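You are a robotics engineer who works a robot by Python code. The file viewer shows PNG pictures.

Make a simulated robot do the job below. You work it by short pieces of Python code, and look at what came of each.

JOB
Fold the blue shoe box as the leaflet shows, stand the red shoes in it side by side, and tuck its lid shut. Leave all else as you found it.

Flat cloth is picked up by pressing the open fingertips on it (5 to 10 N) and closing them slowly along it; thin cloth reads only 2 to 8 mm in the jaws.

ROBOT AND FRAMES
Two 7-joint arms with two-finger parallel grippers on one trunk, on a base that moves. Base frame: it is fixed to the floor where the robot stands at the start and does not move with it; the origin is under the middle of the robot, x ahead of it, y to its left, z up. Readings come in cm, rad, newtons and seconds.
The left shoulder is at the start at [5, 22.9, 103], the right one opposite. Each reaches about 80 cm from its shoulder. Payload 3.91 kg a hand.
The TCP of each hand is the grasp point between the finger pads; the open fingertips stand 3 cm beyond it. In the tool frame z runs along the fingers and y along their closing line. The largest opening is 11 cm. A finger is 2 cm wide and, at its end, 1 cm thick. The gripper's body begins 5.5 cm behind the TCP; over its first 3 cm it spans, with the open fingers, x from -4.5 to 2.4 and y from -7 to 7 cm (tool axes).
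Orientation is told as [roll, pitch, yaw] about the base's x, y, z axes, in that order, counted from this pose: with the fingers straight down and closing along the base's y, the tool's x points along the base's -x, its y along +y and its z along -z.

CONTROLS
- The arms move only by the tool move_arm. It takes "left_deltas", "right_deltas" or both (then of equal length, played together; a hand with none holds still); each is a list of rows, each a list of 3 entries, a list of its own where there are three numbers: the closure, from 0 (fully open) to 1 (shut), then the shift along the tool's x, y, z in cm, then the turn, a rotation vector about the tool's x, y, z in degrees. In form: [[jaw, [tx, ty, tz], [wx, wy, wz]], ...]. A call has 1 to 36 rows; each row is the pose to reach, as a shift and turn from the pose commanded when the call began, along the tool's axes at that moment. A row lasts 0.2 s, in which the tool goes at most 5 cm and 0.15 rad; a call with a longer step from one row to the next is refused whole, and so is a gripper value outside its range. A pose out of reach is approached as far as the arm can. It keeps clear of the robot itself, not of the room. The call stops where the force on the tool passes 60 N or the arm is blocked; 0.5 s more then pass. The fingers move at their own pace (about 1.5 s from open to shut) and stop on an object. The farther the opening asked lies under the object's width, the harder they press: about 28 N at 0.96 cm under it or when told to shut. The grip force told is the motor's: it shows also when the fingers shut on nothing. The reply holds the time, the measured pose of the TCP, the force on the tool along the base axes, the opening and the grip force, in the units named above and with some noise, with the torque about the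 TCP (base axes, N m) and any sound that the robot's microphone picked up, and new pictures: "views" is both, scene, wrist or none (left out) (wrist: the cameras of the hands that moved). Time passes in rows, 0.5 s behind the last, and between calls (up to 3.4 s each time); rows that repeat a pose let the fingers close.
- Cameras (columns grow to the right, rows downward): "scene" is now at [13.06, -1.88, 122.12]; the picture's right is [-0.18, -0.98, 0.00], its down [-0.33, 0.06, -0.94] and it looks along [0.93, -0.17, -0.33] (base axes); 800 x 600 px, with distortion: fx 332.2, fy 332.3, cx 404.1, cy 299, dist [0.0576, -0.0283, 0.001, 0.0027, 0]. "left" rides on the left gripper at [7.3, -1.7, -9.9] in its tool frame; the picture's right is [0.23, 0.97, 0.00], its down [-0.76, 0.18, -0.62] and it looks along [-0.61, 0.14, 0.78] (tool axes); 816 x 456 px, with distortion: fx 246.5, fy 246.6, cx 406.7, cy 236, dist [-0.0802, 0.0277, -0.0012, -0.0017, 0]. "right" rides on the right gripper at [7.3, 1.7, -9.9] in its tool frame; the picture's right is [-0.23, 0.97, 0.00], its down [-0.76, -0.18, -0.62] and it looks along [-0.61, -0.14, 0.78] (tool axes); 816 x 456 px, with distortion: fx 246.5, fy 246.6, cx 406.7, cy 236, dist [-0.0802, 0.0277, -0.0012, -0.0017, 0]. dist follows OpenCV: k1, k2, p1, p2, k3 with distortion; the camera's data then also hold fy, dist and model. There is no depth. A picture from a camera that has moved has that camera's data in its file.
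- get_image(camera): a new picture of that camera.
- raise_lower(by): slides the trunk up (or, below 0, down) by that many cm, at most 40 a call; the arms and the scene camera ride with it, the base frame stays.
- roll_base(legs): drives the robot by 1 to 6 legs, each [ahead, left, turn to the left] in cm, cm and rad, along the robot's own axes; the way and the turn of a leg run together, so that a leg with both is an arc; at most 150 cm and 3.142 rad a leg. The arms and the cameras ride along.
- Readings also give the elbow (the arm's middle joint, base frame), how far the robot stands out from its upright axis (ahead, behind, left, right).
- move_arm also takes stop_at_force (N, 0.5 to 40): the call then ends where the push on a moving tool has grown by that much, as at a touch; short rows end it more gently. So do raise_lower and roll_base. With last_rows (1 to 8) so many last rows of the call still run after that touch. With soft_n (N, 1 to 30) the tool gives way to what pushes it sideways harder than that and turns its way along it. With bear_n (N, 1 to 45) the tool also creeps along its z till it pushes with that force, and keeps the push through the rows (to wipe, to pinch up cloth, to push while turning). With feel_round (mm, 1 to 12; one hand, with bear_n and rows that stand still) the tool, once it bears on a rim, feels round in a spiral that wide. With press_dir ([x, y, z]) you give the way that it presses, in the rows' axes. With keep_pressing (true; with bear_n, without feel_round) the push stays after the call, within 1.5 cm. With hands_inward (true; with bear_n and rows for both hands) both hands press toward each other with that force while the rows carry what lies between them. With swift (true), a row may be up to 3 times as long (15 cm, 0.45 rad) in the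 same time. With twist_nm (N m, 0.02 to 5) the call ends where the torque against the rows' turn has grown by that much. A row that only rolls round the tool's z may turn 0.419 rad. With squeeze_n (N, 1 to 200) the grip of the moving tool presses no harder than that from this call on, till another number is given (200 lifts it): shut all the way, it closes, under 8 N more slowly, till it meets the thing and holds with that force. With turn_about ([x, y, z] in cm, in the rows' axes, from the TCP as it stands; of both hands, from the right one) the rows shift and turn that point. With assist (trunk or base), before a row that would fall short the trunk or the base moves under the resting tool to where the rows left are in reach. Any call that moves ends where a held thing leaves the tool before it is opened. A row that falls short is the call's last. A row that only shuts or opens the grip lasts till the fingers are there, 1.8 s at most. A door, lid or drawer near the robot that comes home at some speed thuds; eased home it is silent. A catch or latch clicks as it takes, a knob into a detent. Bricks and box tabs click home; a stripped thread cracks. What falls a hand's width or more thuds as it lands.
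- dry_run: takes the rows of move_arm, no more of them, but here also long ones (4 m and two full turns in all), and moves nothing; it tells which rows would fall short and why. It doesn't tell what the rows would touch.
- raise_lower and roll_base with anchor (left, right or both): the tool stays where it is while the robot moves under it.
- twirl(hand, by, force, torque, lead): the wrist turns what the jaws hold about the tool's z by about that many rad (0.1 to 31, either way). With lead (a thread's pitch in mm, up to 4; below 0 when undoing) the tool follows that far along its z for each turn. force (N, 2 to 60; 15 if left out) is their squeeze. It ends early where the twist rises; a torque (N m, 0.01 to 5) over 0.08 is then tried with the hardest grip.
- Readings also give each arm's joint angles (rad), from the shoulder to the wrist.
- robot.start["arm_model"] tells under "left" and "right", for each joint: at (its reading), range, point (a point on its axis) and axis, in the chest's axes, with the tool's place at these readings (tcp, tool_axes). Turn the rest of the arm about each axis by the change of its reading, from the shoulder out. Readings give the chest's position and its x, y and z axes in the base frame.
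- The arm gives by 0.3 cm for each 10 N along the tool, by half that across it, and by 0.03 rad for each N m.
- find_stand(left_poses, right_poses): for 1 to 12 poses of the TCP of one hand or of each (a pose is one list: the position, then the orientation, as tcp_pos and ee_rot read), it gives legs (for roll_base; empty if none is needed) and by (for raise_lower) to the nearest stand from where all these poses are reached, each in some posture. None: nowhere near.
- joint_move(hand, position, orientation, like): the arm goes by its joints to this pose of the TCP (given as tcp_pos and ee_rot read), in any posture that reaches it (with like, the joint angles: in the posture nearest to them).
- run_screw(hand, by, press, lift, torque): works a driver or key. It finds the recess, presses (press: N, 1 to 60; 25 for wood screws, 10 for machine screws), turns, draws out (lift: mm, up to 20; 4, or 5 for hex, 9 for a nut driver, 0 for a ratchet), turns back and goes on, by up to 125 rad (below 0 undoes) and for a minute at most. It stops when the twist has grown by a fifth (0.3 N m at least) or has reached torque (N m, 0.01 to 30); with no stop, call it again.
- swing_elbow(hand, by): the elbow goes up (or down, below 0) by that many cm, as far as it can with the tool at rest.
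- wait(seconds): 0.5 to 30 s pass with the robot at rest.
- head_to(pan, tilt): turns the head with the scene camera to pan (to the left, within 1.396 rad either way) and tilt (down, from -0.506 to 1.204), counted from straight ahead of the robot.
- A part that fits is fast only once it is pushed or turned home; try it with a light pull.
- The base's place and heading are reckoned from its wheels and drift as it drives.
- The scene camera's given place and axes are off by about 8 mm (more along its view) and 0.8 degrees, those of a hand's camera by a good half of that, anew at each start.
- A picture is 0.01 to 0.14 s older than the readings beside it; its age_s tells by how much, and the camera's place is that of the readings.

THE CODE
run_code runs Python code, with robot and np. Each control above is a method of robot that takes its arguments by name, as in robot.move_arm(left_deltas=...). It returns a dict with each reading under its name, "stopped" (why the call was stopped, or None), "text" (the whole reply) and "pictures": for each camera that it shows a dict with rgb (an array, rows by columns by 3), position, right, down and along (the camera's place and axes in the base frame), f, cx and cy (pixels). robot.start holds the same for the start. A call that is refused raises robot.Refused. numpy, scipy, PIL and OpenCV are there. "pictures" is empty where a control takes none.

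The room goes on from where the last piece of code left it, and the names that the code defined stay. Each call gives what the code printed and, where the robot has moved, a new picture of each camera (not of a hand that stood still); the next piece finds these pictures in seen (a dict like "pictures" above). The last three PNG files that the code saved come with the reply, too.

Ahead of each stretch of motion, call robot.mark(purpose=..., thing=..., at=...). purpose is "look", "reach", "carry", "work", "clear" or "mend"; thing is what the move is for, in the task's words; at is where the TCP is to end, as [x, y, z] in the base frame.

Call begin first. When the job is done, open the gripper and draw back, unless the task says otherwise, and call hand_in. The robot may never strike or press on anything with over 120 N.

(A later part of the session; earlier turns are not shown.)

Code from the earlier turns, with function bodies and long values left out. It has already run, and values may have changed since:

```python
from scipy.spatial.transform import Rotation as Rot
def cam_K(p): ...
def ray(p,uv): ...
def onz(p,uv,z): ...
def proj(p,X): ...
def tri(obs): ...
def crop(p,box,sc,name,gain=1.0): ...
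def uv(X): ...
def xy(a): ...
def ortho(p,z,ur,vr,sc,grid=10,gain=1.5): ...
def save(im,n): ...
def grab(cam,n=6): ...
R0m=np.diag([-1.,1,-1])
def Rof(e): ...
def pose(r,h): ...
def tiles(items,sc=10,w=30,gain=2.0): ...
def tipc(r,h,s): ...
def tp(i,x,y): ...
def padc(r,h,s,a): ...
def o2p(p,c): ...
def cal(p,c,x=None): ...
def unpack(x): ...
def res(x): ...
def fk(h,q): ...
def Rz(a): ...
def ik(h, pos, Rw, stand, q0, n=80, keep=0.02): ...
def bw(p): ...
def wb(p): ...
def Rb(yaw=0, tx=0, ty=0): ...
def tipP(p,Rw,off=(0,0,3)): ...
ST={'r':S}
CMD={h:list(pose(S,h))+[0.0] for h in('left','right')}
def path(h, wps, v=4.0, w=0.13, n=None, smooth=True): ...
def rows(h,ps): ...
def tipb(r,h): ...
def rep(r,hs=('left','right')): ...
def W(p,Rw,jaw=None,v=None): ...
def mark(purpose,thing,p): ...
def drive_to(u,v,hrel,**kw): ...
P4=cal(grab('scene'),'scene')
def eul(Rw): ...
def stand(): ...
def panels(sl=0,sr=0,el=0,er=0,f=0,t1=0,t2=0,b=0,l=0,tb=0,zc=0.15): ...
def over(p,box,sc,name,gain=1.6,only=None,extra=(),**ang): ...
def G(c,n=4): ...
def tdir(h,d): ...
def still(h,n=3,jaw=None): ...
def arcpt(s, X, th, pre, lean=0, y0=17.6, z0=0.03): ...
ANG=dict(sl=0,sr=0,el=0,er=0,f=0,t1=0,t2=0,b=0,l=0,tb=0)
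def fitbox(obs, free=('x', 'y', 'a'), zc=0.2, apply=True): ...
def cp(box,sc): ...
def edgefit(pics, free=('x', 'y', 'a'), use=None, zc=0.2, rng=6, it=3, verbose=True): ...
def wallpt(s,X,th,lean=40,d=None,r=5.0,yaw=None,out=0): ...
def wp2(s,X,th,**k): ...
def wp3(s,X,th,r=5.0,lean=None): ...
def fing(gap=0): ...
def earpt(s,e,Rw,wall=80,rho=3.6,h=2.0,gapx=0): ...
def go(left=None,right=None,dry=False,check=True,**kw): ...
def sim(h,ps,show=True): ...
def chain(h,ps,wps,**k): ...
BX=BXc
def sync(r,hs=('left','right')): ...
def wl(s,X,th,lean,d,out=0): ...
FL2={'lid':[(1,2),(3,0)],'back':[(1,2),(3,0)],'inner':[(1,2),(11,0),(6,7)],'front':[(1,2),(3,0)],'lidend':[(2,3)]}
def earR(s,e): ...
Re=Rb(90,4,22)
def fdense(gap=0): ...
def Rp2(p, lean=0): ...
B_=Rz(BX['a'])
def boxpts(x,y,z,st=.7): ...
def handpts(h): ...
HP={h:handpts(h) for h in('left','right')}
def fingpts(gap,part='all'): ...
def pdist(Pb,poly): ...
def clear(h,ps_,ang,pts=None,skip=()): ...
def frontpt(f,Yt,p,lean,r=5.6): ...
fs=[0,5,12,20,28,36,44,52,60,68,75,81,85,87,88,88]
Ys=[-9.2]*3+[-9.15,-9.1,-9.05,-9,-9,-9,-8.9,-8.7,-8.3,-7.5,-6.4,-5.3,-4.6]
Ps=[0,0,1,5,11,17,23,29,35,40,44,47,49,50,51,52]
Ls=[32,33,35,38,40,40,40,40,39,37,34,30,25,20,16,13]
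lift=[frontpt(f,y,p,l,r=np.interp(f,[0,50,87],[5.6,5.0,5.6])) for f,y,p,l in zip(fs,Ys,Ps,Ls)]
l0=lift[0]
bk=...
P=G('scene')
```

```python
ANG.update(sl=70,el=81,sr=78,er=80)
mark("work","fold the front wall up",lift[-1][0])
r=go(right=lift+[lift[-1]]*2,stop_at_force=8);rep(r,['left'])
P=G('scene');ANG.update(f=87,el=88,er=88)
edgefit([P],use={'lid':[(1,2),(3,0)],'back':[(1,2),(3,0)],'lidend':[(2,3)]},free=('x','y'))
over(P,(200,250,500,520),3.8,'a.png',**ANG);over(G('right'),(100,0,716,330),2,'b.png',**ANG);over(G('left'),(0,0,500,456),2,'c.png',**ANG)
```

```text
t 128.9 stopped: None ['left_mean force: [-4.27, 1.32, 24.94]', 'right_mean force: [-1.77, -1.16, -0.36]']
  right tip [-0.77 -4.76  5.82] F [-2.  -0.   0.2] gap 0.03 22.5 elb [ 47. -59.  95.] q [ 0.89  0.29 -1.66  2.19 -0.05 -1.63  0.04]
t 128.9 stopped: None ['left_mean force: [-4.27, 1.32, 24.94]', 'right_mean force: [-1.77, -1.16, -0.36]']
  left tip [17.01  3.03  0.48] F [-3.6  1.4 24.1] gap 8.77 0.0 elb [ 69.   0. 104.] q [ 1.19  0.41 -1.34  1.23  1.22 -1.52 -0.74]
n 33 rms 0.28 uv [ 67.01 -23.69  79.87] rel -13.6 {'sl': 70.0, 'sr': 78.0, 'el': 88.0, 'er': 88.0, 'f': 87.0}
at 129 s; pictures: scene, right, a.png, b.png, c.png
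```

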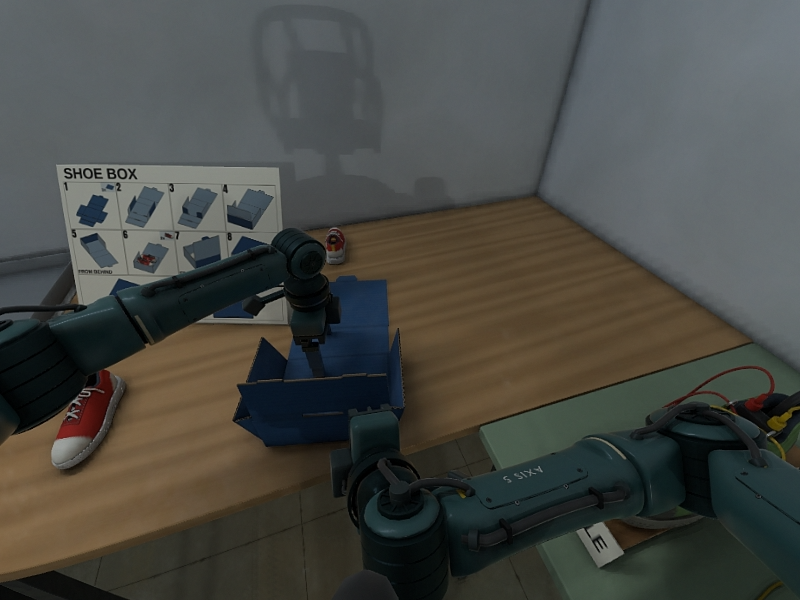

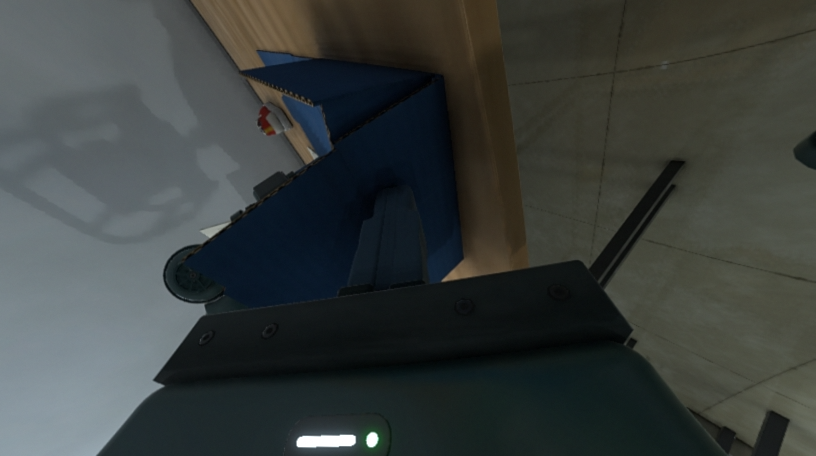

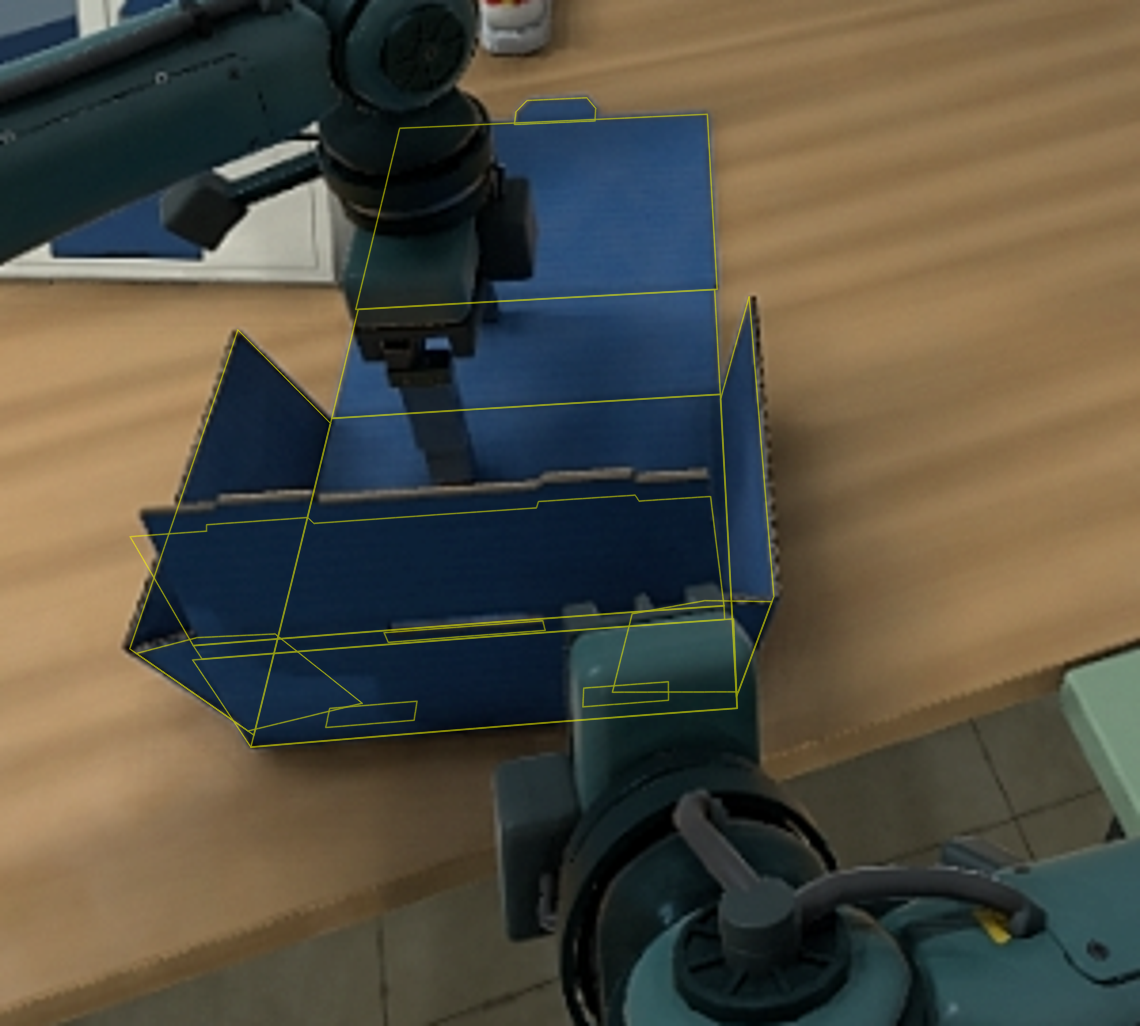

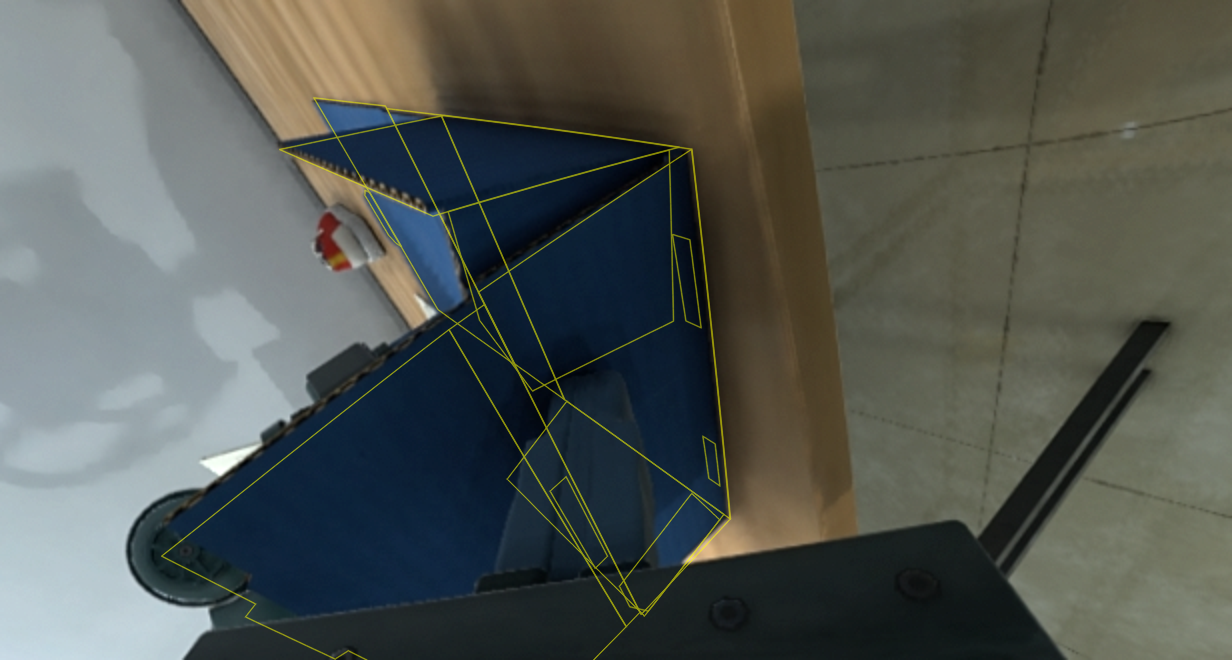

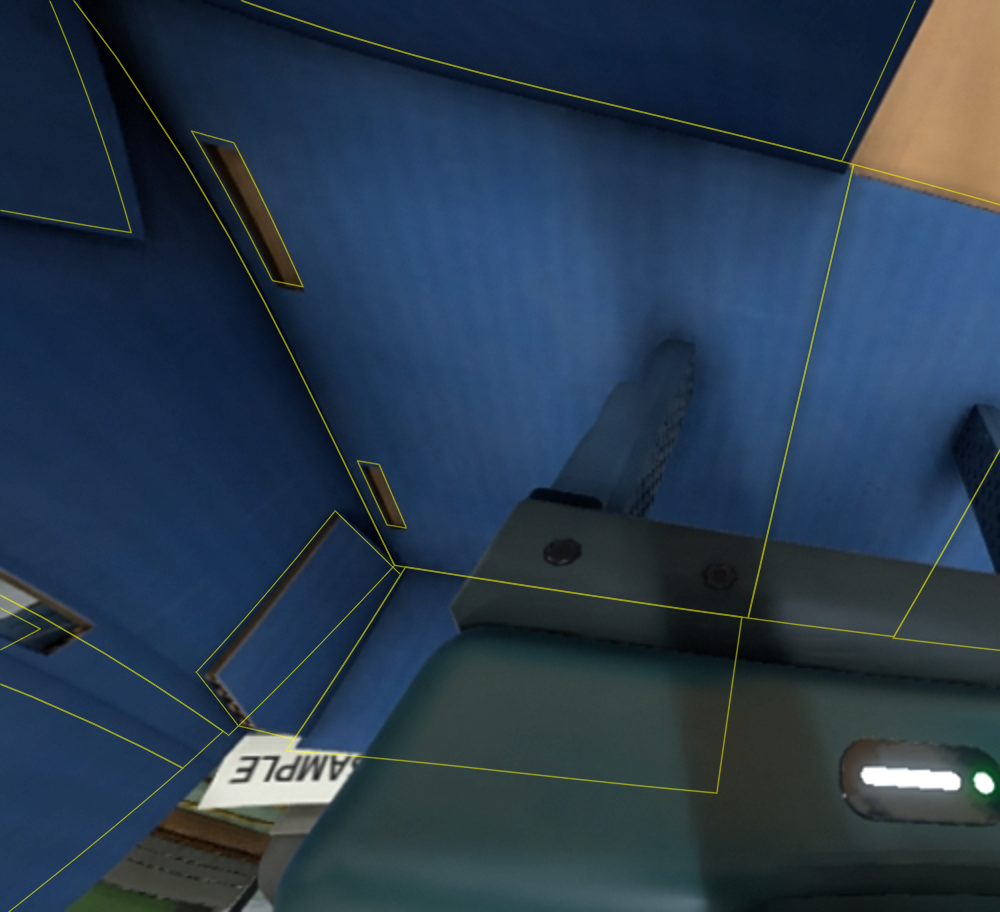

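```python
mark("clear","right elbow above the sample shoe",CMD['right'][0])
r=robot.swing_elbow(hand='right',by=17);ST['r']=r;rep(r)
P=G('scene')
crop(P,(530,360,800,600),4,'a.png',1.5);crop(P4,(530,360,800,600),4,'b.png',1.5)
```

```text
t 130.5 stopped: None []
  left tip [17.13  3.03  0.48] F [-3.7  2.9 25.3] gap 8.78 0.0 elb [ 69.   1. 104.] q [ 1.18  0.41 -1.34  1.22  1.22 -1.52 -0.74]
  right tip [-0.84 -4.76  5.66] F [-1.3  1.5  0.8] gap 0.03 21.7 elb [ 56. -55. 112.] q [ 1.52  0.06 -2.17  2.19  0.3  -1.54  0.72]
at 130 s; pictures: scene, a.png, b.png
```

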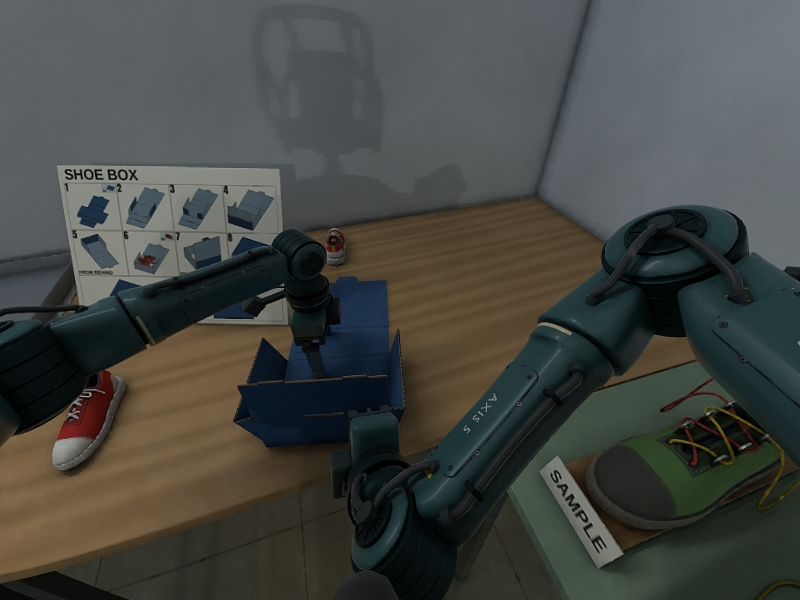

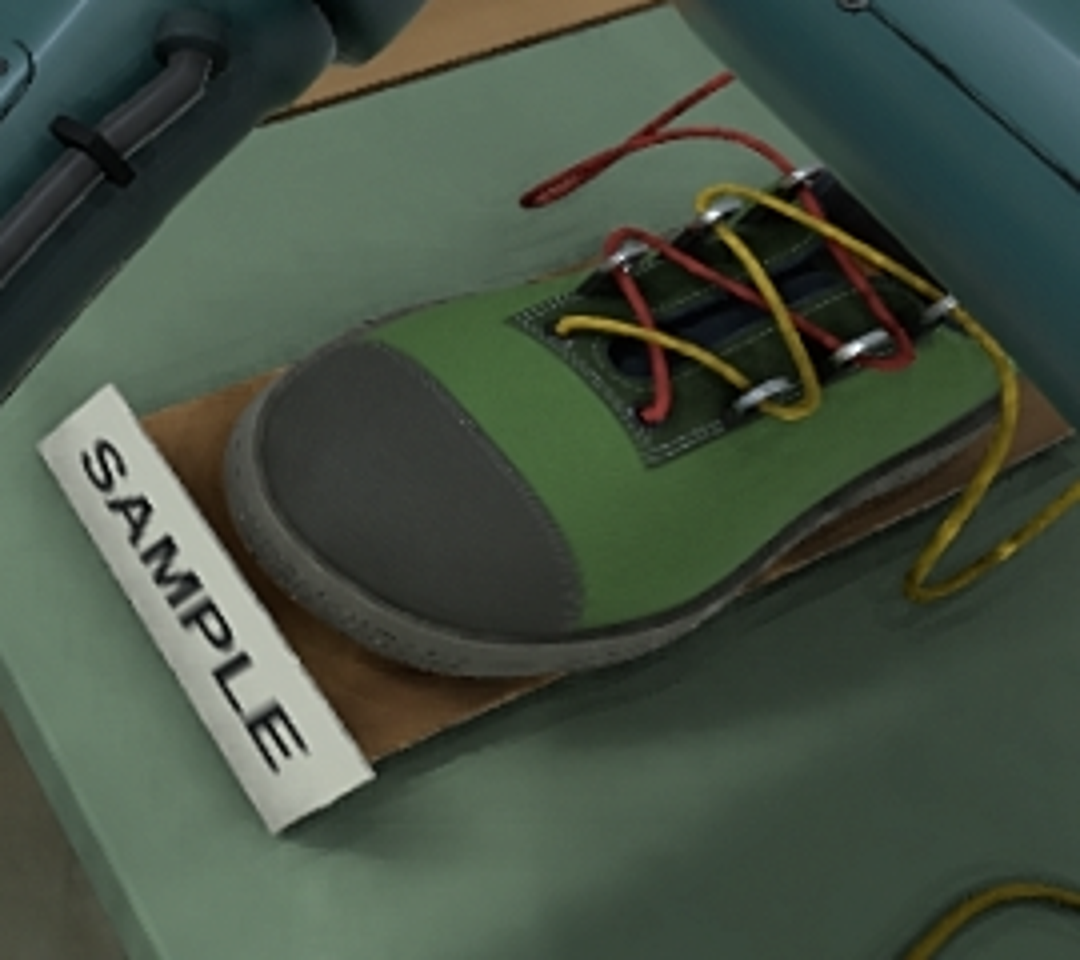

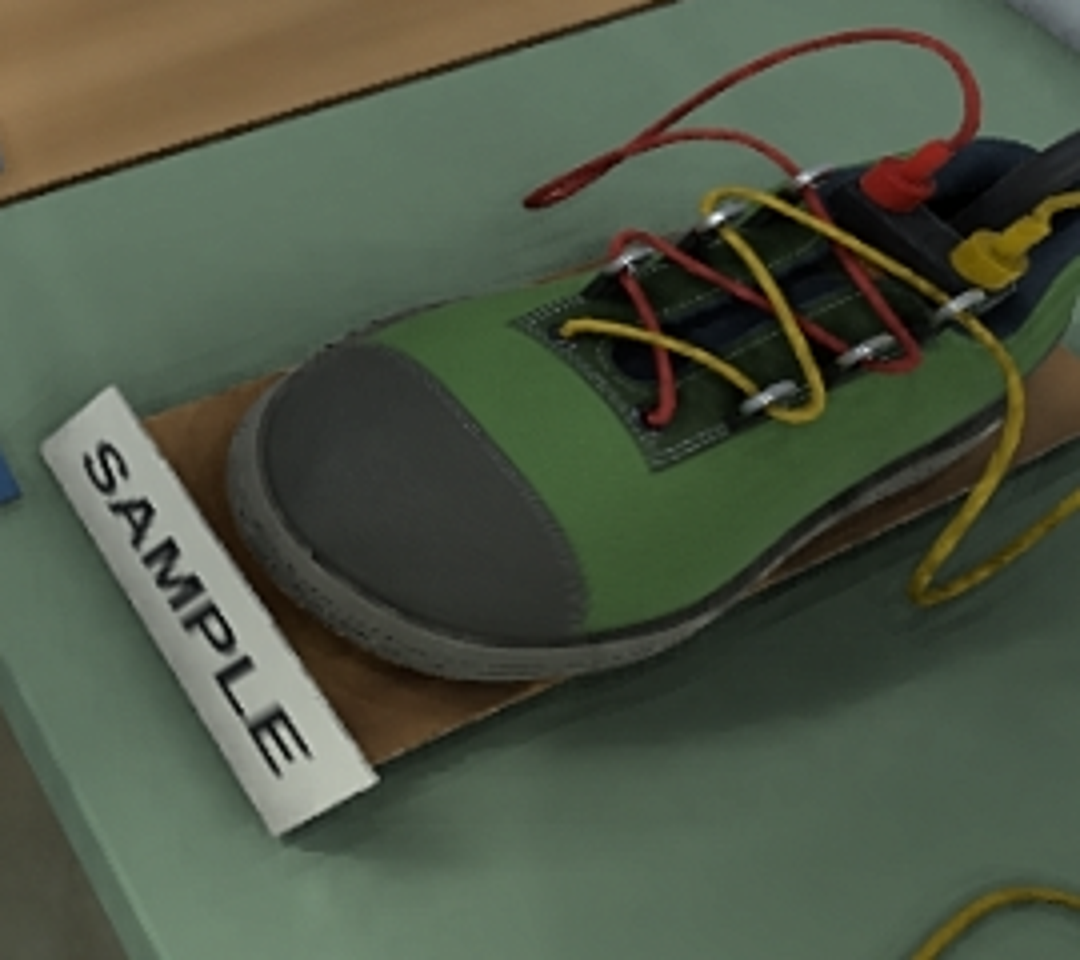

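```python
BX['o']=xy([67.12,-23.7,79.87]);ANG.update(f=90,el=90,er=90)
sync(ST['r'],['right']);CMD['right'][2]=1.0
YR=-4.6
def Fpose(Fx,Fz,g,p,lean):
    Rw=Rp2(p,lean);return (tipP((Fx,YR,Fz),Rw,(0,-g/2,3)),Rw,1-g/11.0)
def rollpt(T,p,lean=0,rho=4.5,nx=-0.2,t1=None):
    t=np.radians(T);a=np.radians(T/2 if t1 is None else t1)
    F=np.array([np.sin(a),7.4+np.cos(a)])+rho*np.array([np.sin(t),np.cos(t)])+.15*np.array([-np.cos(t),np.sin(t)])
    g=(F[0]-nx)/np.cos(np.radians(p));return Fpose(F[0],F[1],g,p,lean)
A_=[Fpose(x,z,g,52,l) for x,z,g,l in((-0.95,6.4,0.5,13),(-1.0,7.5,1.5,13),(-0.85,8.8,2.7,12),(-0.3,10.0,3.9,11),(0.9,10.9,4.95,10),(2.3,11.3,5.75,9))]
Ts=[50,61,72,83,94,105,116,127,138,148]
Bp=[rollpt(T,np.interp(T,[50,70,90,110,130,150],[52,40,28,17,8,3]),np.interp(T,[50,100],[8,0]),nx=np.interp(T,[50,100],[-0.4,-0.2])) for T in Ts]
for T,q in zip([0,0,5,20,35,45]+Ts,A_+Bp): print(T,wb(q[0]+3*q[1][:,2]).round(1),round(11*(1-q[2]),1),clear('right',q,dict(t1=T/2,t2=T/2)),clear('right',q,dict(t1=T/2,t2=T/2),fingpts(11*(1-q[2]),'thick')))
ps=A_+Bp
print([round(Rot.from_matrix(a[1].T@b[1]).magnitude(),2) for a,b in zip(ps,ps[1:])])
mark("work","roll the inner wall over the ears",ps[-1][0])
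r=go(right=ps+[ps[-1]]*2);rep(r,['left'])
P=G('scene');ANG.update(t1=74,t2=74)
over(P,(200,280,480,520),4,'a.png',**ANG);over(G('right'),(100,0,716,330),2,'b.png',gain=2,**ANG);over(G('left'),(0,0,500,456),2,'c.png',gain=2,**ANG)
```

```text
0 [-1.1 -4.6  6.2] 0.5 ('inner', 2.8) ('inner', 1.9)
0 [-1.5 -4.6  6.9] 1.5 ('inner', 3.4) ('inner', 2.0)
5 [-1.7 -4.6  7.7] 2.7 ('inner', 4.7) ('inner', 2.2)
20 [-1.5 -4.6  8.5] 3.9 ('inner', 6.9) ('inner', 3.0)
35 [-0.6 -4.6  8.9] 4.9 ('inner', 8.5) ('inner', 3.5)
45 [ 0.5 -4.6  9. ] 5.8 ('top', 8.2) ('inner', 3.4)
50 [ 1.7 -4.6  8.6] 6.8 ('inner', 7.2) ('front', 2.5)
61 [ 2.  -4.6  8.2] 6.7 ('top', 6.9) ('front', 2.3)
72 [ 2.3 -4.6  7.7] 6.6 ('inner', 6.7) ('front', 2.0)
83 [ 2.4 -4.6  7.2] 6.4 ('top', 6.5) ('front', 1.8)
94 [ 2.5 -4.6  6.6] 6.1 ('top', 6.2) ('front', 1.5)
105 [ 2.5 -4.6  6. ] 5.7 ('earr', 5.8) ('front', 1.2)
116 [ 2.4 -4.6  5.4] 5.3 ('earr', 5.4) ('top', 0.8)
127 [ 2.2 -4.6  4.9] 4.8 ('earr', 5.0) ('front', 0.5)
138 [ 1.9 -4.6  4.3] 4.3 ('earr', 4.6) ('front', 0.4)
148 [ 1.6 -4.6  3.8] 3.7 ('earr', 4.2) ('front', 0.2)
[0.0, 0.02, 0.02, 0.02, 0.02, 0.02, 0.12, 0.12, 0.12, 0.12, 0.11, 0.1, 0.09, 0.06, 0.04]
t 134.1 stopped: None ['left_mean force: [-2.75, 1.09, 24.34]', 'right_mean force: [0.66, -0.86, 9.34]']
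  right tip [ 1.9  -4.39  4.3 ] F [ 0.7 -0.4  7.5] gap 3.67 0.9 elb [ 56. -55. 112.] q [ 1.51  0.1  -1.78  1.63  1.42 -1.35 -0.07]
t 134.1 stopped: None ['left_mean force: [-2.75, 1.09, 24.34]', 'right_mean force: [0.66, -0.86, 9.34]']
  left tip [17.06  3.01  0.48] F [-2.3  1.1 25.4] gap 8.78 0.1 elb [ 69.   1. 104.] q [ 1.19  0.41 -1.34  1.23  1.22 -1.52 -0.74]
at 134 s; pictures: scene, right, a.png, b.png, c.png
```

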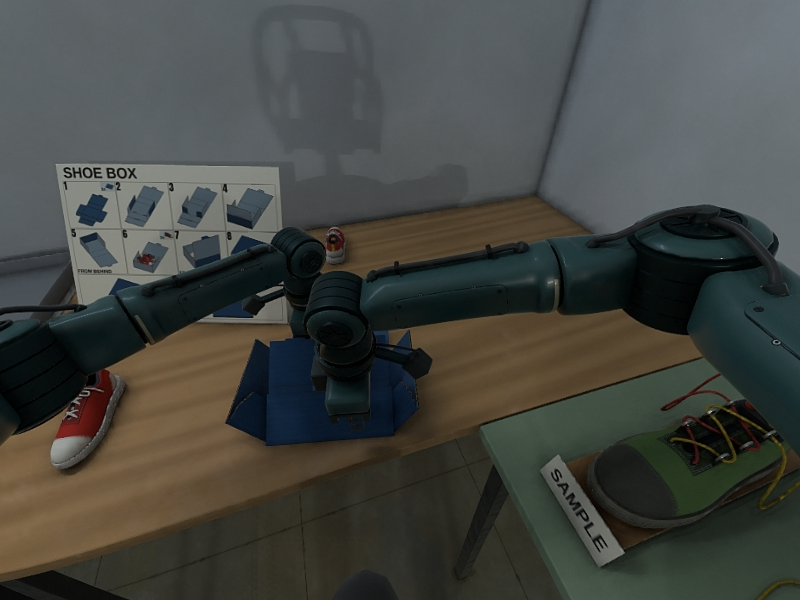

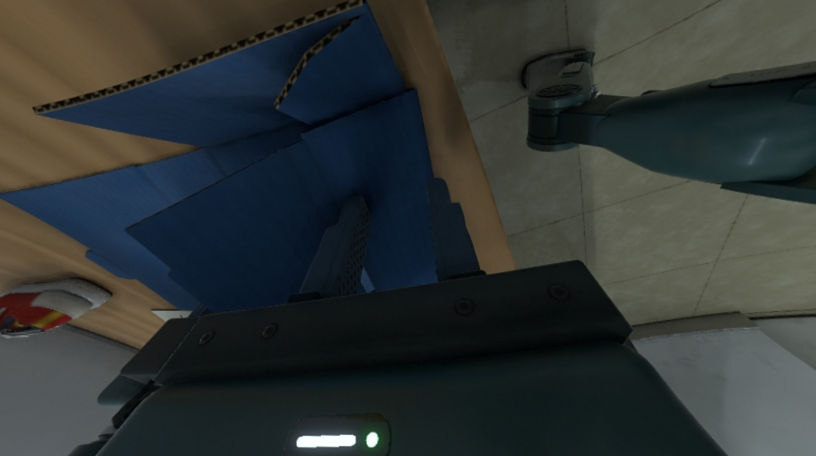

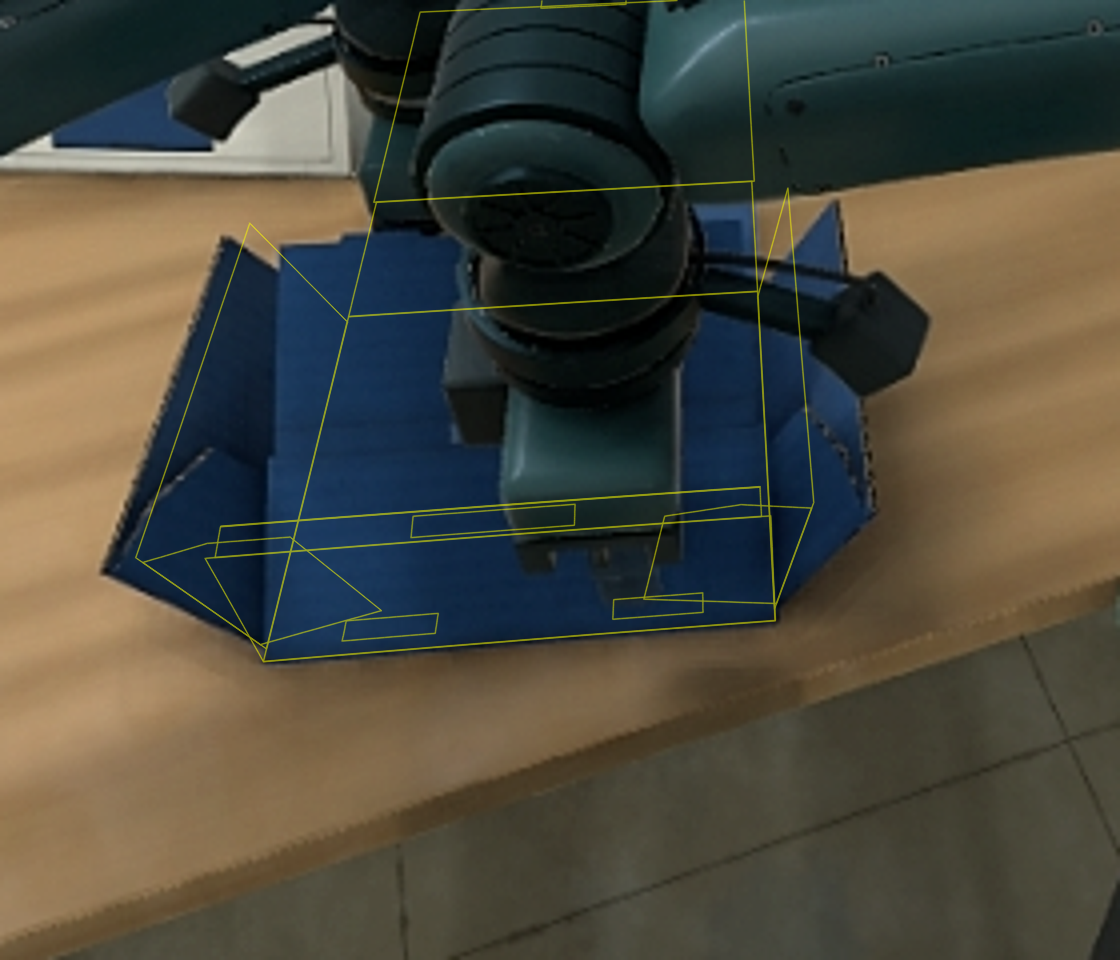

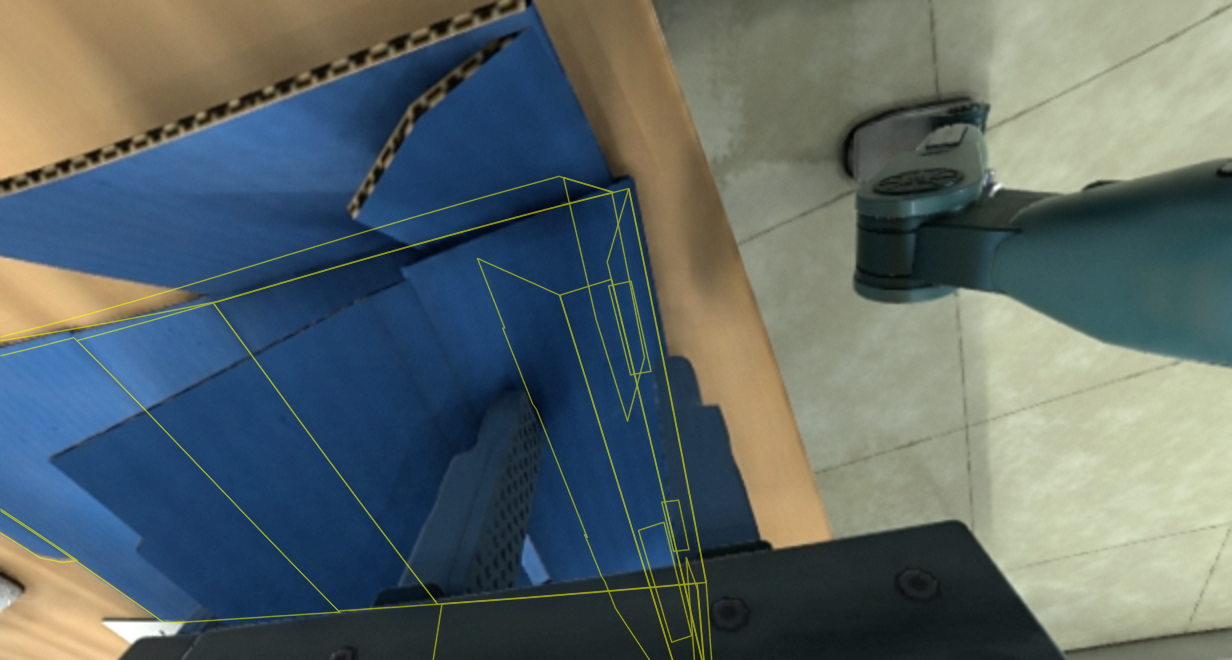

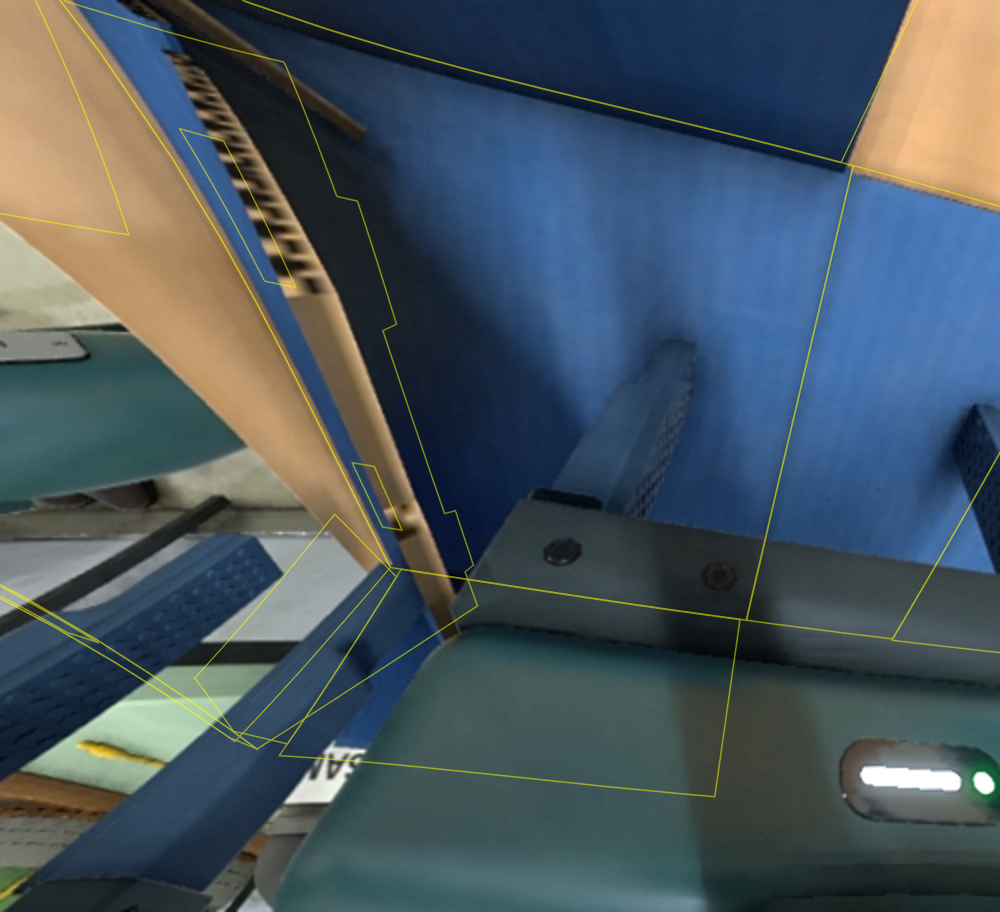

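```python
Rp=G('right');Lp=G('left');c=cp((200,280),4);c2=cp((100,0),2)
ANG.update(f=130,t1=5,t2=5,el=140,er=140,sl=62,sr=62)
fitbox([(Rp,'inner',11,c2(52,460)),(Rp,'front',3,c2(402,267)),(P,'front',2,c(267,457)),(P,'inner',2,c(279,245)),(P,'sidel',1,c(104,572)),(P,'sidel',2,c(223,238)),(P,'sider',1,c(876,512)),(P,'sider',2,c(836,202)),(P,'earl',3,c(211,449)),(P,'earr',3,c(808,407)),(Rp,'earr',3,c2(353,213))],free=('f','t1','t2','sl','sr','el','er'))
over(P,(200,280,480,520),4,'a.png',**ANG);over(Rp,(100,0,716,330),2,'b.png',gain=2,**ANG)
print(panels(**ANG)['inner'][2])
```

```text
res [ 1.1  1.2 -0.9  7.6 -0.6 -0.3  1.3 -1.1 -0.6 -0.7 -0.3 -1.1  0.4 -0.2  0.8 -0.9 -0.  -0.7  0.8 -0.5 -4.3  0.8]
uv [ 67.12 -23.7   79.87] rel -13.6 {'sl': 58.8, 'sr': 58.7, 'el': 157.5, 'er': 161.9, 'f': 138.8, 't1': 2.5, 't2': -0.0, 'b': 0.0, 'l': 0.0, 'tb': 0.0}
[11.701  8.85   9.924]
at 134 s; pictures: a.png, b.png
```

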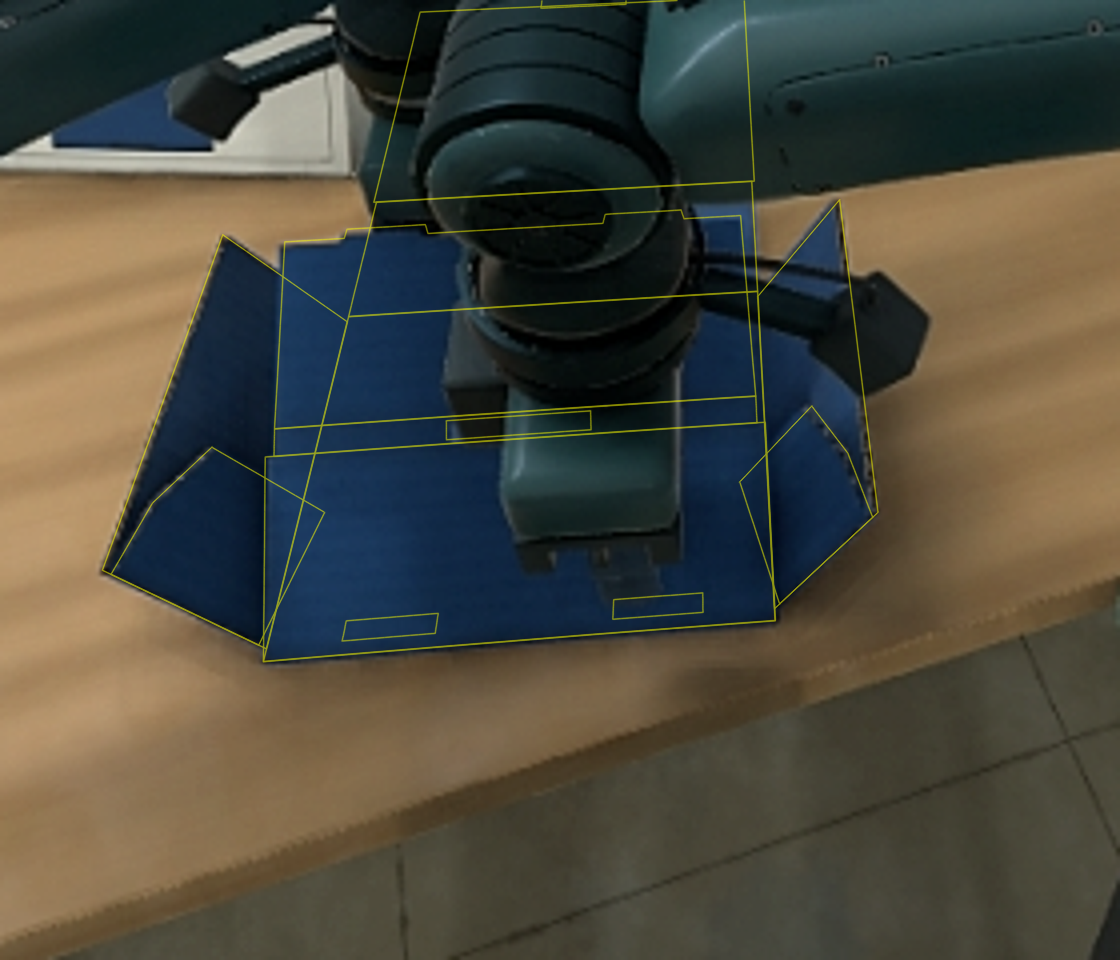

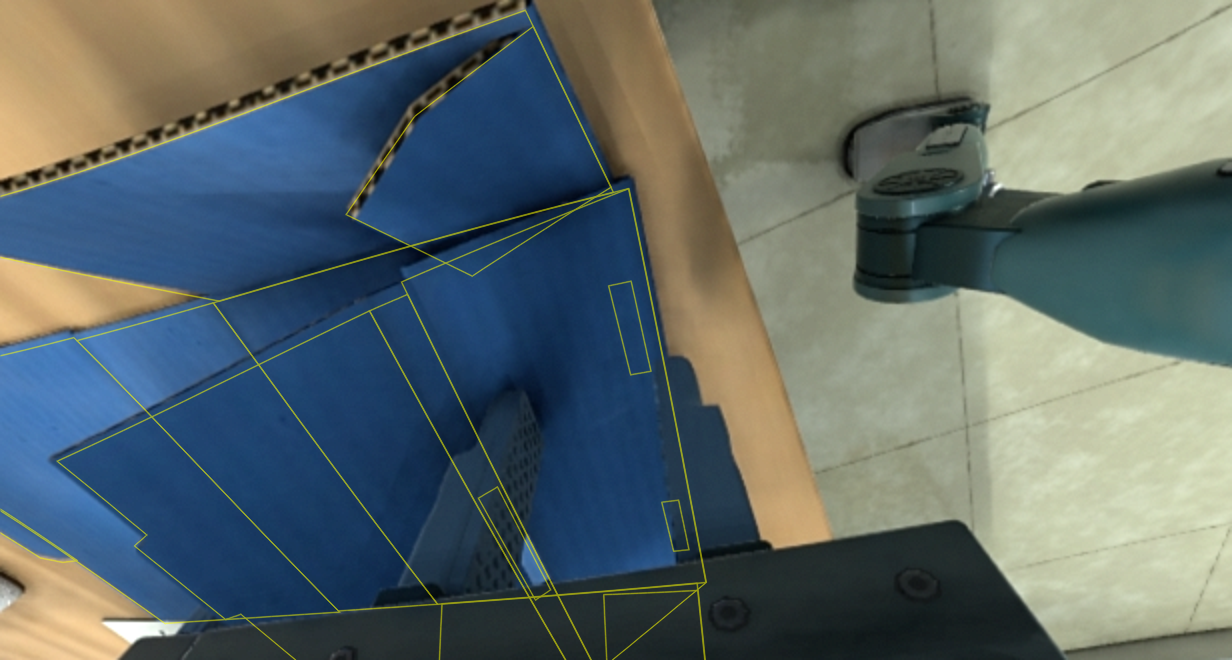

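```python
sync(ST['r'],['right']);CMD['right'][2]=1-3.7/11
def backpt(f,p,lean,g,r=5.4):
    t=np.radians(f);Rw=Rp2(p,lean);Rl_=Rz(BX['a']).T@Rw
    n=np.array([np.sin(t),0,np.cos(t)]);e=np.array([-np.cos(t),0,np.sin(t)])
    F=np.array([(x,-y,z) for x in(-1,1) for y,z in((0,0),(.75,0),(1,-.25))])@Rl_.T
    c=np.array([0,YR,.15])+e*r-n*((F@n).max()+.15)
    return (tipP(c,Rw,(0,-g/2,3)),Rw,1-g/11)
ps=[backpt(f,p,l,g) for f,p,l,g in((136,5,0,3.3),(130,11,1,2.6),(123,18,3,1.8),(116,25,5,1.0),(109,32,7,.4),(102,39,9,0),(95,46,11,0))]
ps+=lift[::-1][:7]
ps=chain('right',ps,[W((-3.6,-12.5,5.0),Rp2(24,38)),W((-1,-16.2,5.2),Rp2(8,38)),wallpt(-1,4.5,54,lean=36,r=5.8)],v=2.6)
pw=[wallpt(-1,5,a,lean=34,r=5.8) for a in(63,72,80,86,89,89,84,76,68)]
fs_=[136,130,123,116,109,102,95,88,88,87,85,81,75,73]
print([clear('right',q,dict(f=f,sr=62,er=max(94,f+10),t1=0,t2=0),skip=())[1] for q,f in zip(ps,fs_+[73]*20)])
print([round(Rot.from_matrix(a[1].T@b[1]).magnitude(),2) for a,b in zip(ps+pw,(ps+pw)[1:])])
mark("mend","let the front wall come back",ps[-1][0])
r=go(right=ps);rep(r,['left'])
P=G('scene');ANG.update(f=75,t1=0,t2=0,el=94,er=94,sl=63,sr=68)
over(P,(200,280,480,520),4,'a.png',**ANG);over(G('right'),(100,0,716,330),2,'b.png',gain=2,**ANG);over(G('left'),(0,0,500,456),2,'c.png',gain=2,**ANG)
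```

```text
[3.7, 3.5, 3.2, 2.9, 2.6, 2.4, 2.4, 2.1, 2.0, 1.9, 1.9, 1.7, 2.2, 2.8, 3.6, 4.7, 6.4, 8.3, 8.7, 8.5, 6.9]
[0.11, 0.13, 0.13, 0.13, 0.13, 0.13, 0.11, 0.06, 0.07, 0.09, 0.09, 0.09, 0.09, 0.13, 0.13, 0.13, 0.13, 0.09, 0.06, 0.06, 0.03, 0.0, 0.0, 0.0, 0.0, 0.0, 0.0, 0.0, 0.0]
t 140.4 stopped: None []
  right tip [  4.41 -13.98   4.11] F [-0.6  0.3  0.4] gap 0.03 22.2 elb [ 41. -67.  98.] q [ 0.84  0.63 -1.03  1.77  1.42 -1.25 -0.72]
t 140.4 stopped: None []
  left tip [17.08  3.01  0.48] F [-1.5  0.8 23.8] gap 8.76 0.1 elb [ 69.   1. 104.] q [ 1.18  0.41 -1.34  1.23  1.22 -1.52 -0.74]
at 140 s; pictures: scene, right, a.png, b.png, c.png
```

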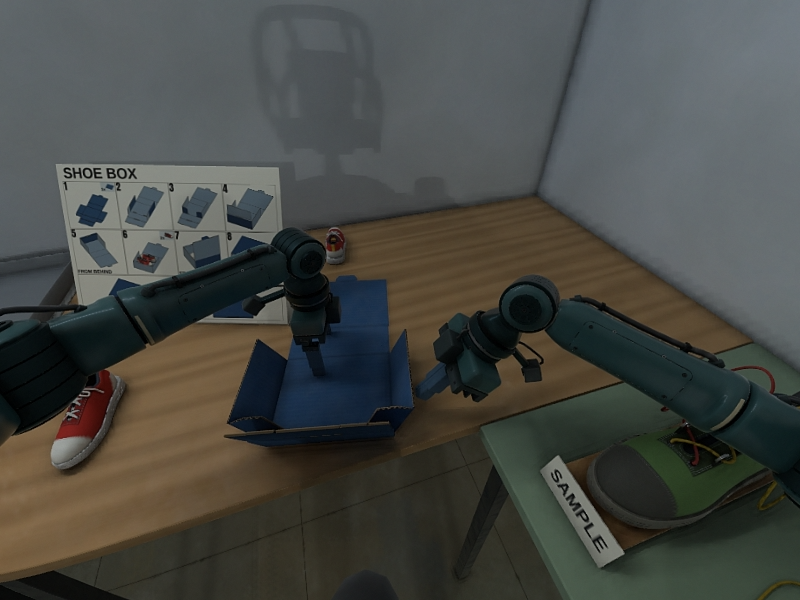

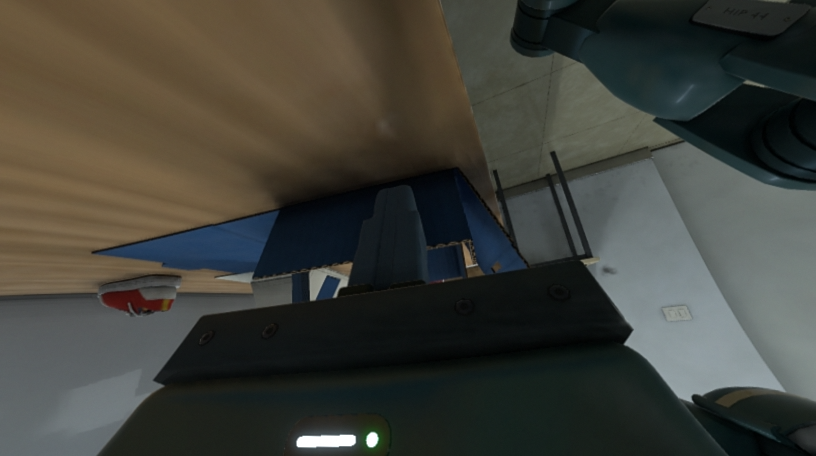

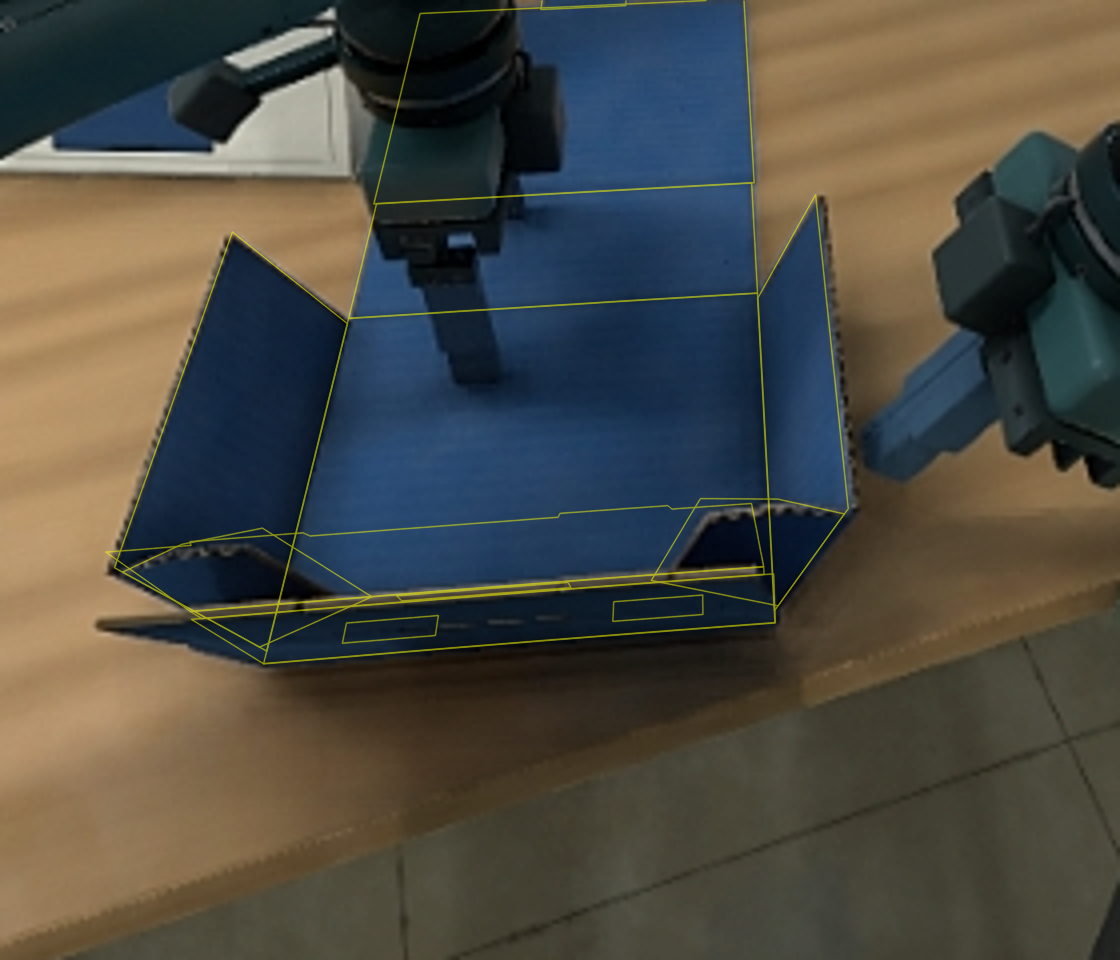

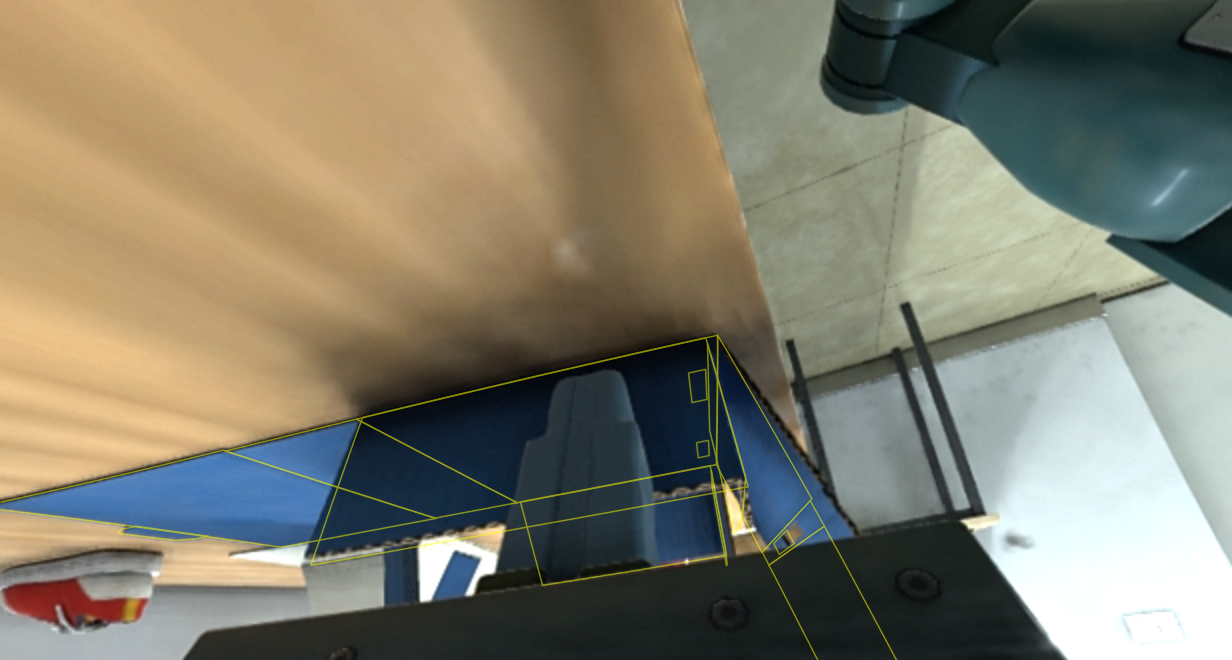

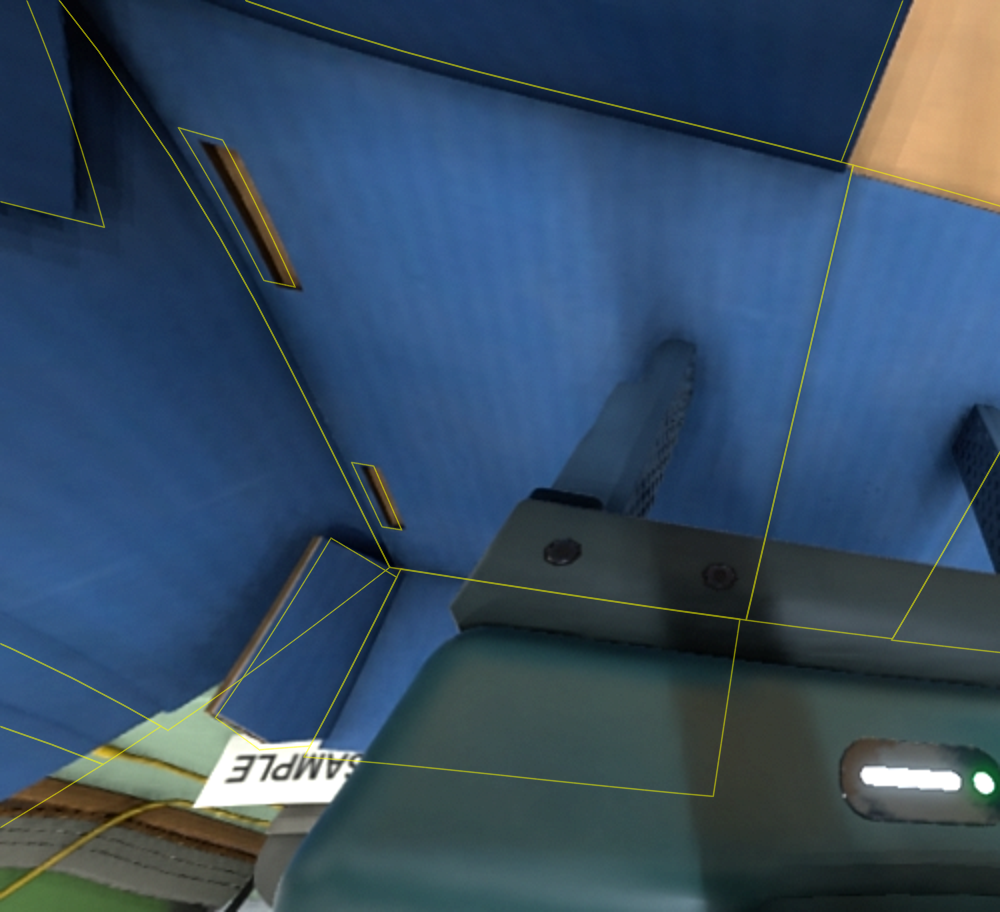

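```python
mark("clear","right elbow above the sample shoe",CMD['right'][0])
r=robot.swing_elbow(hand='right',by=17);ST['r']=r;rep(r,['right']);sync(r,['right']);CMD['right'][2]=1.0
pw=[wallpt(-1,5,a,lean=34,r=5.8) for a in(61,70,79,86,90,90,85,77,70)]
mark("mend","stand the right side wall up again",pw[4][0])
r=go(right=pw)
P=G('scene');ANG.update(f=68,el=88,er=88,sl=62,sr=82)
crop(P,(530,360,800,600),4,'a.png',1.5)
over(P,(200,280,480,520),4,'b.png',**ANG)
```

```text
t 142.4 stopped: None []
  right tip [  4.6  -13.97   4.15] F [ 0.9 -0.5 -0.7] gap 0.03 21.8 elb [ 46. -69. 115.] q [ 1.61  0.65 -2.05  1.77  2.02 -0.62 -0.84]
t 144.5 stopped: None []
  right tip [  4.65 -12.38   4.82] F [ 0.1 -0.  -0.5] gap 0.03 21.7 elb [ 47. -68. 116.] q [ 1.67  0.58 -2.08  1.77  2.01 -0.62 -0.75]
at 145 s; pictures: scene, right, a.png, b.png
```

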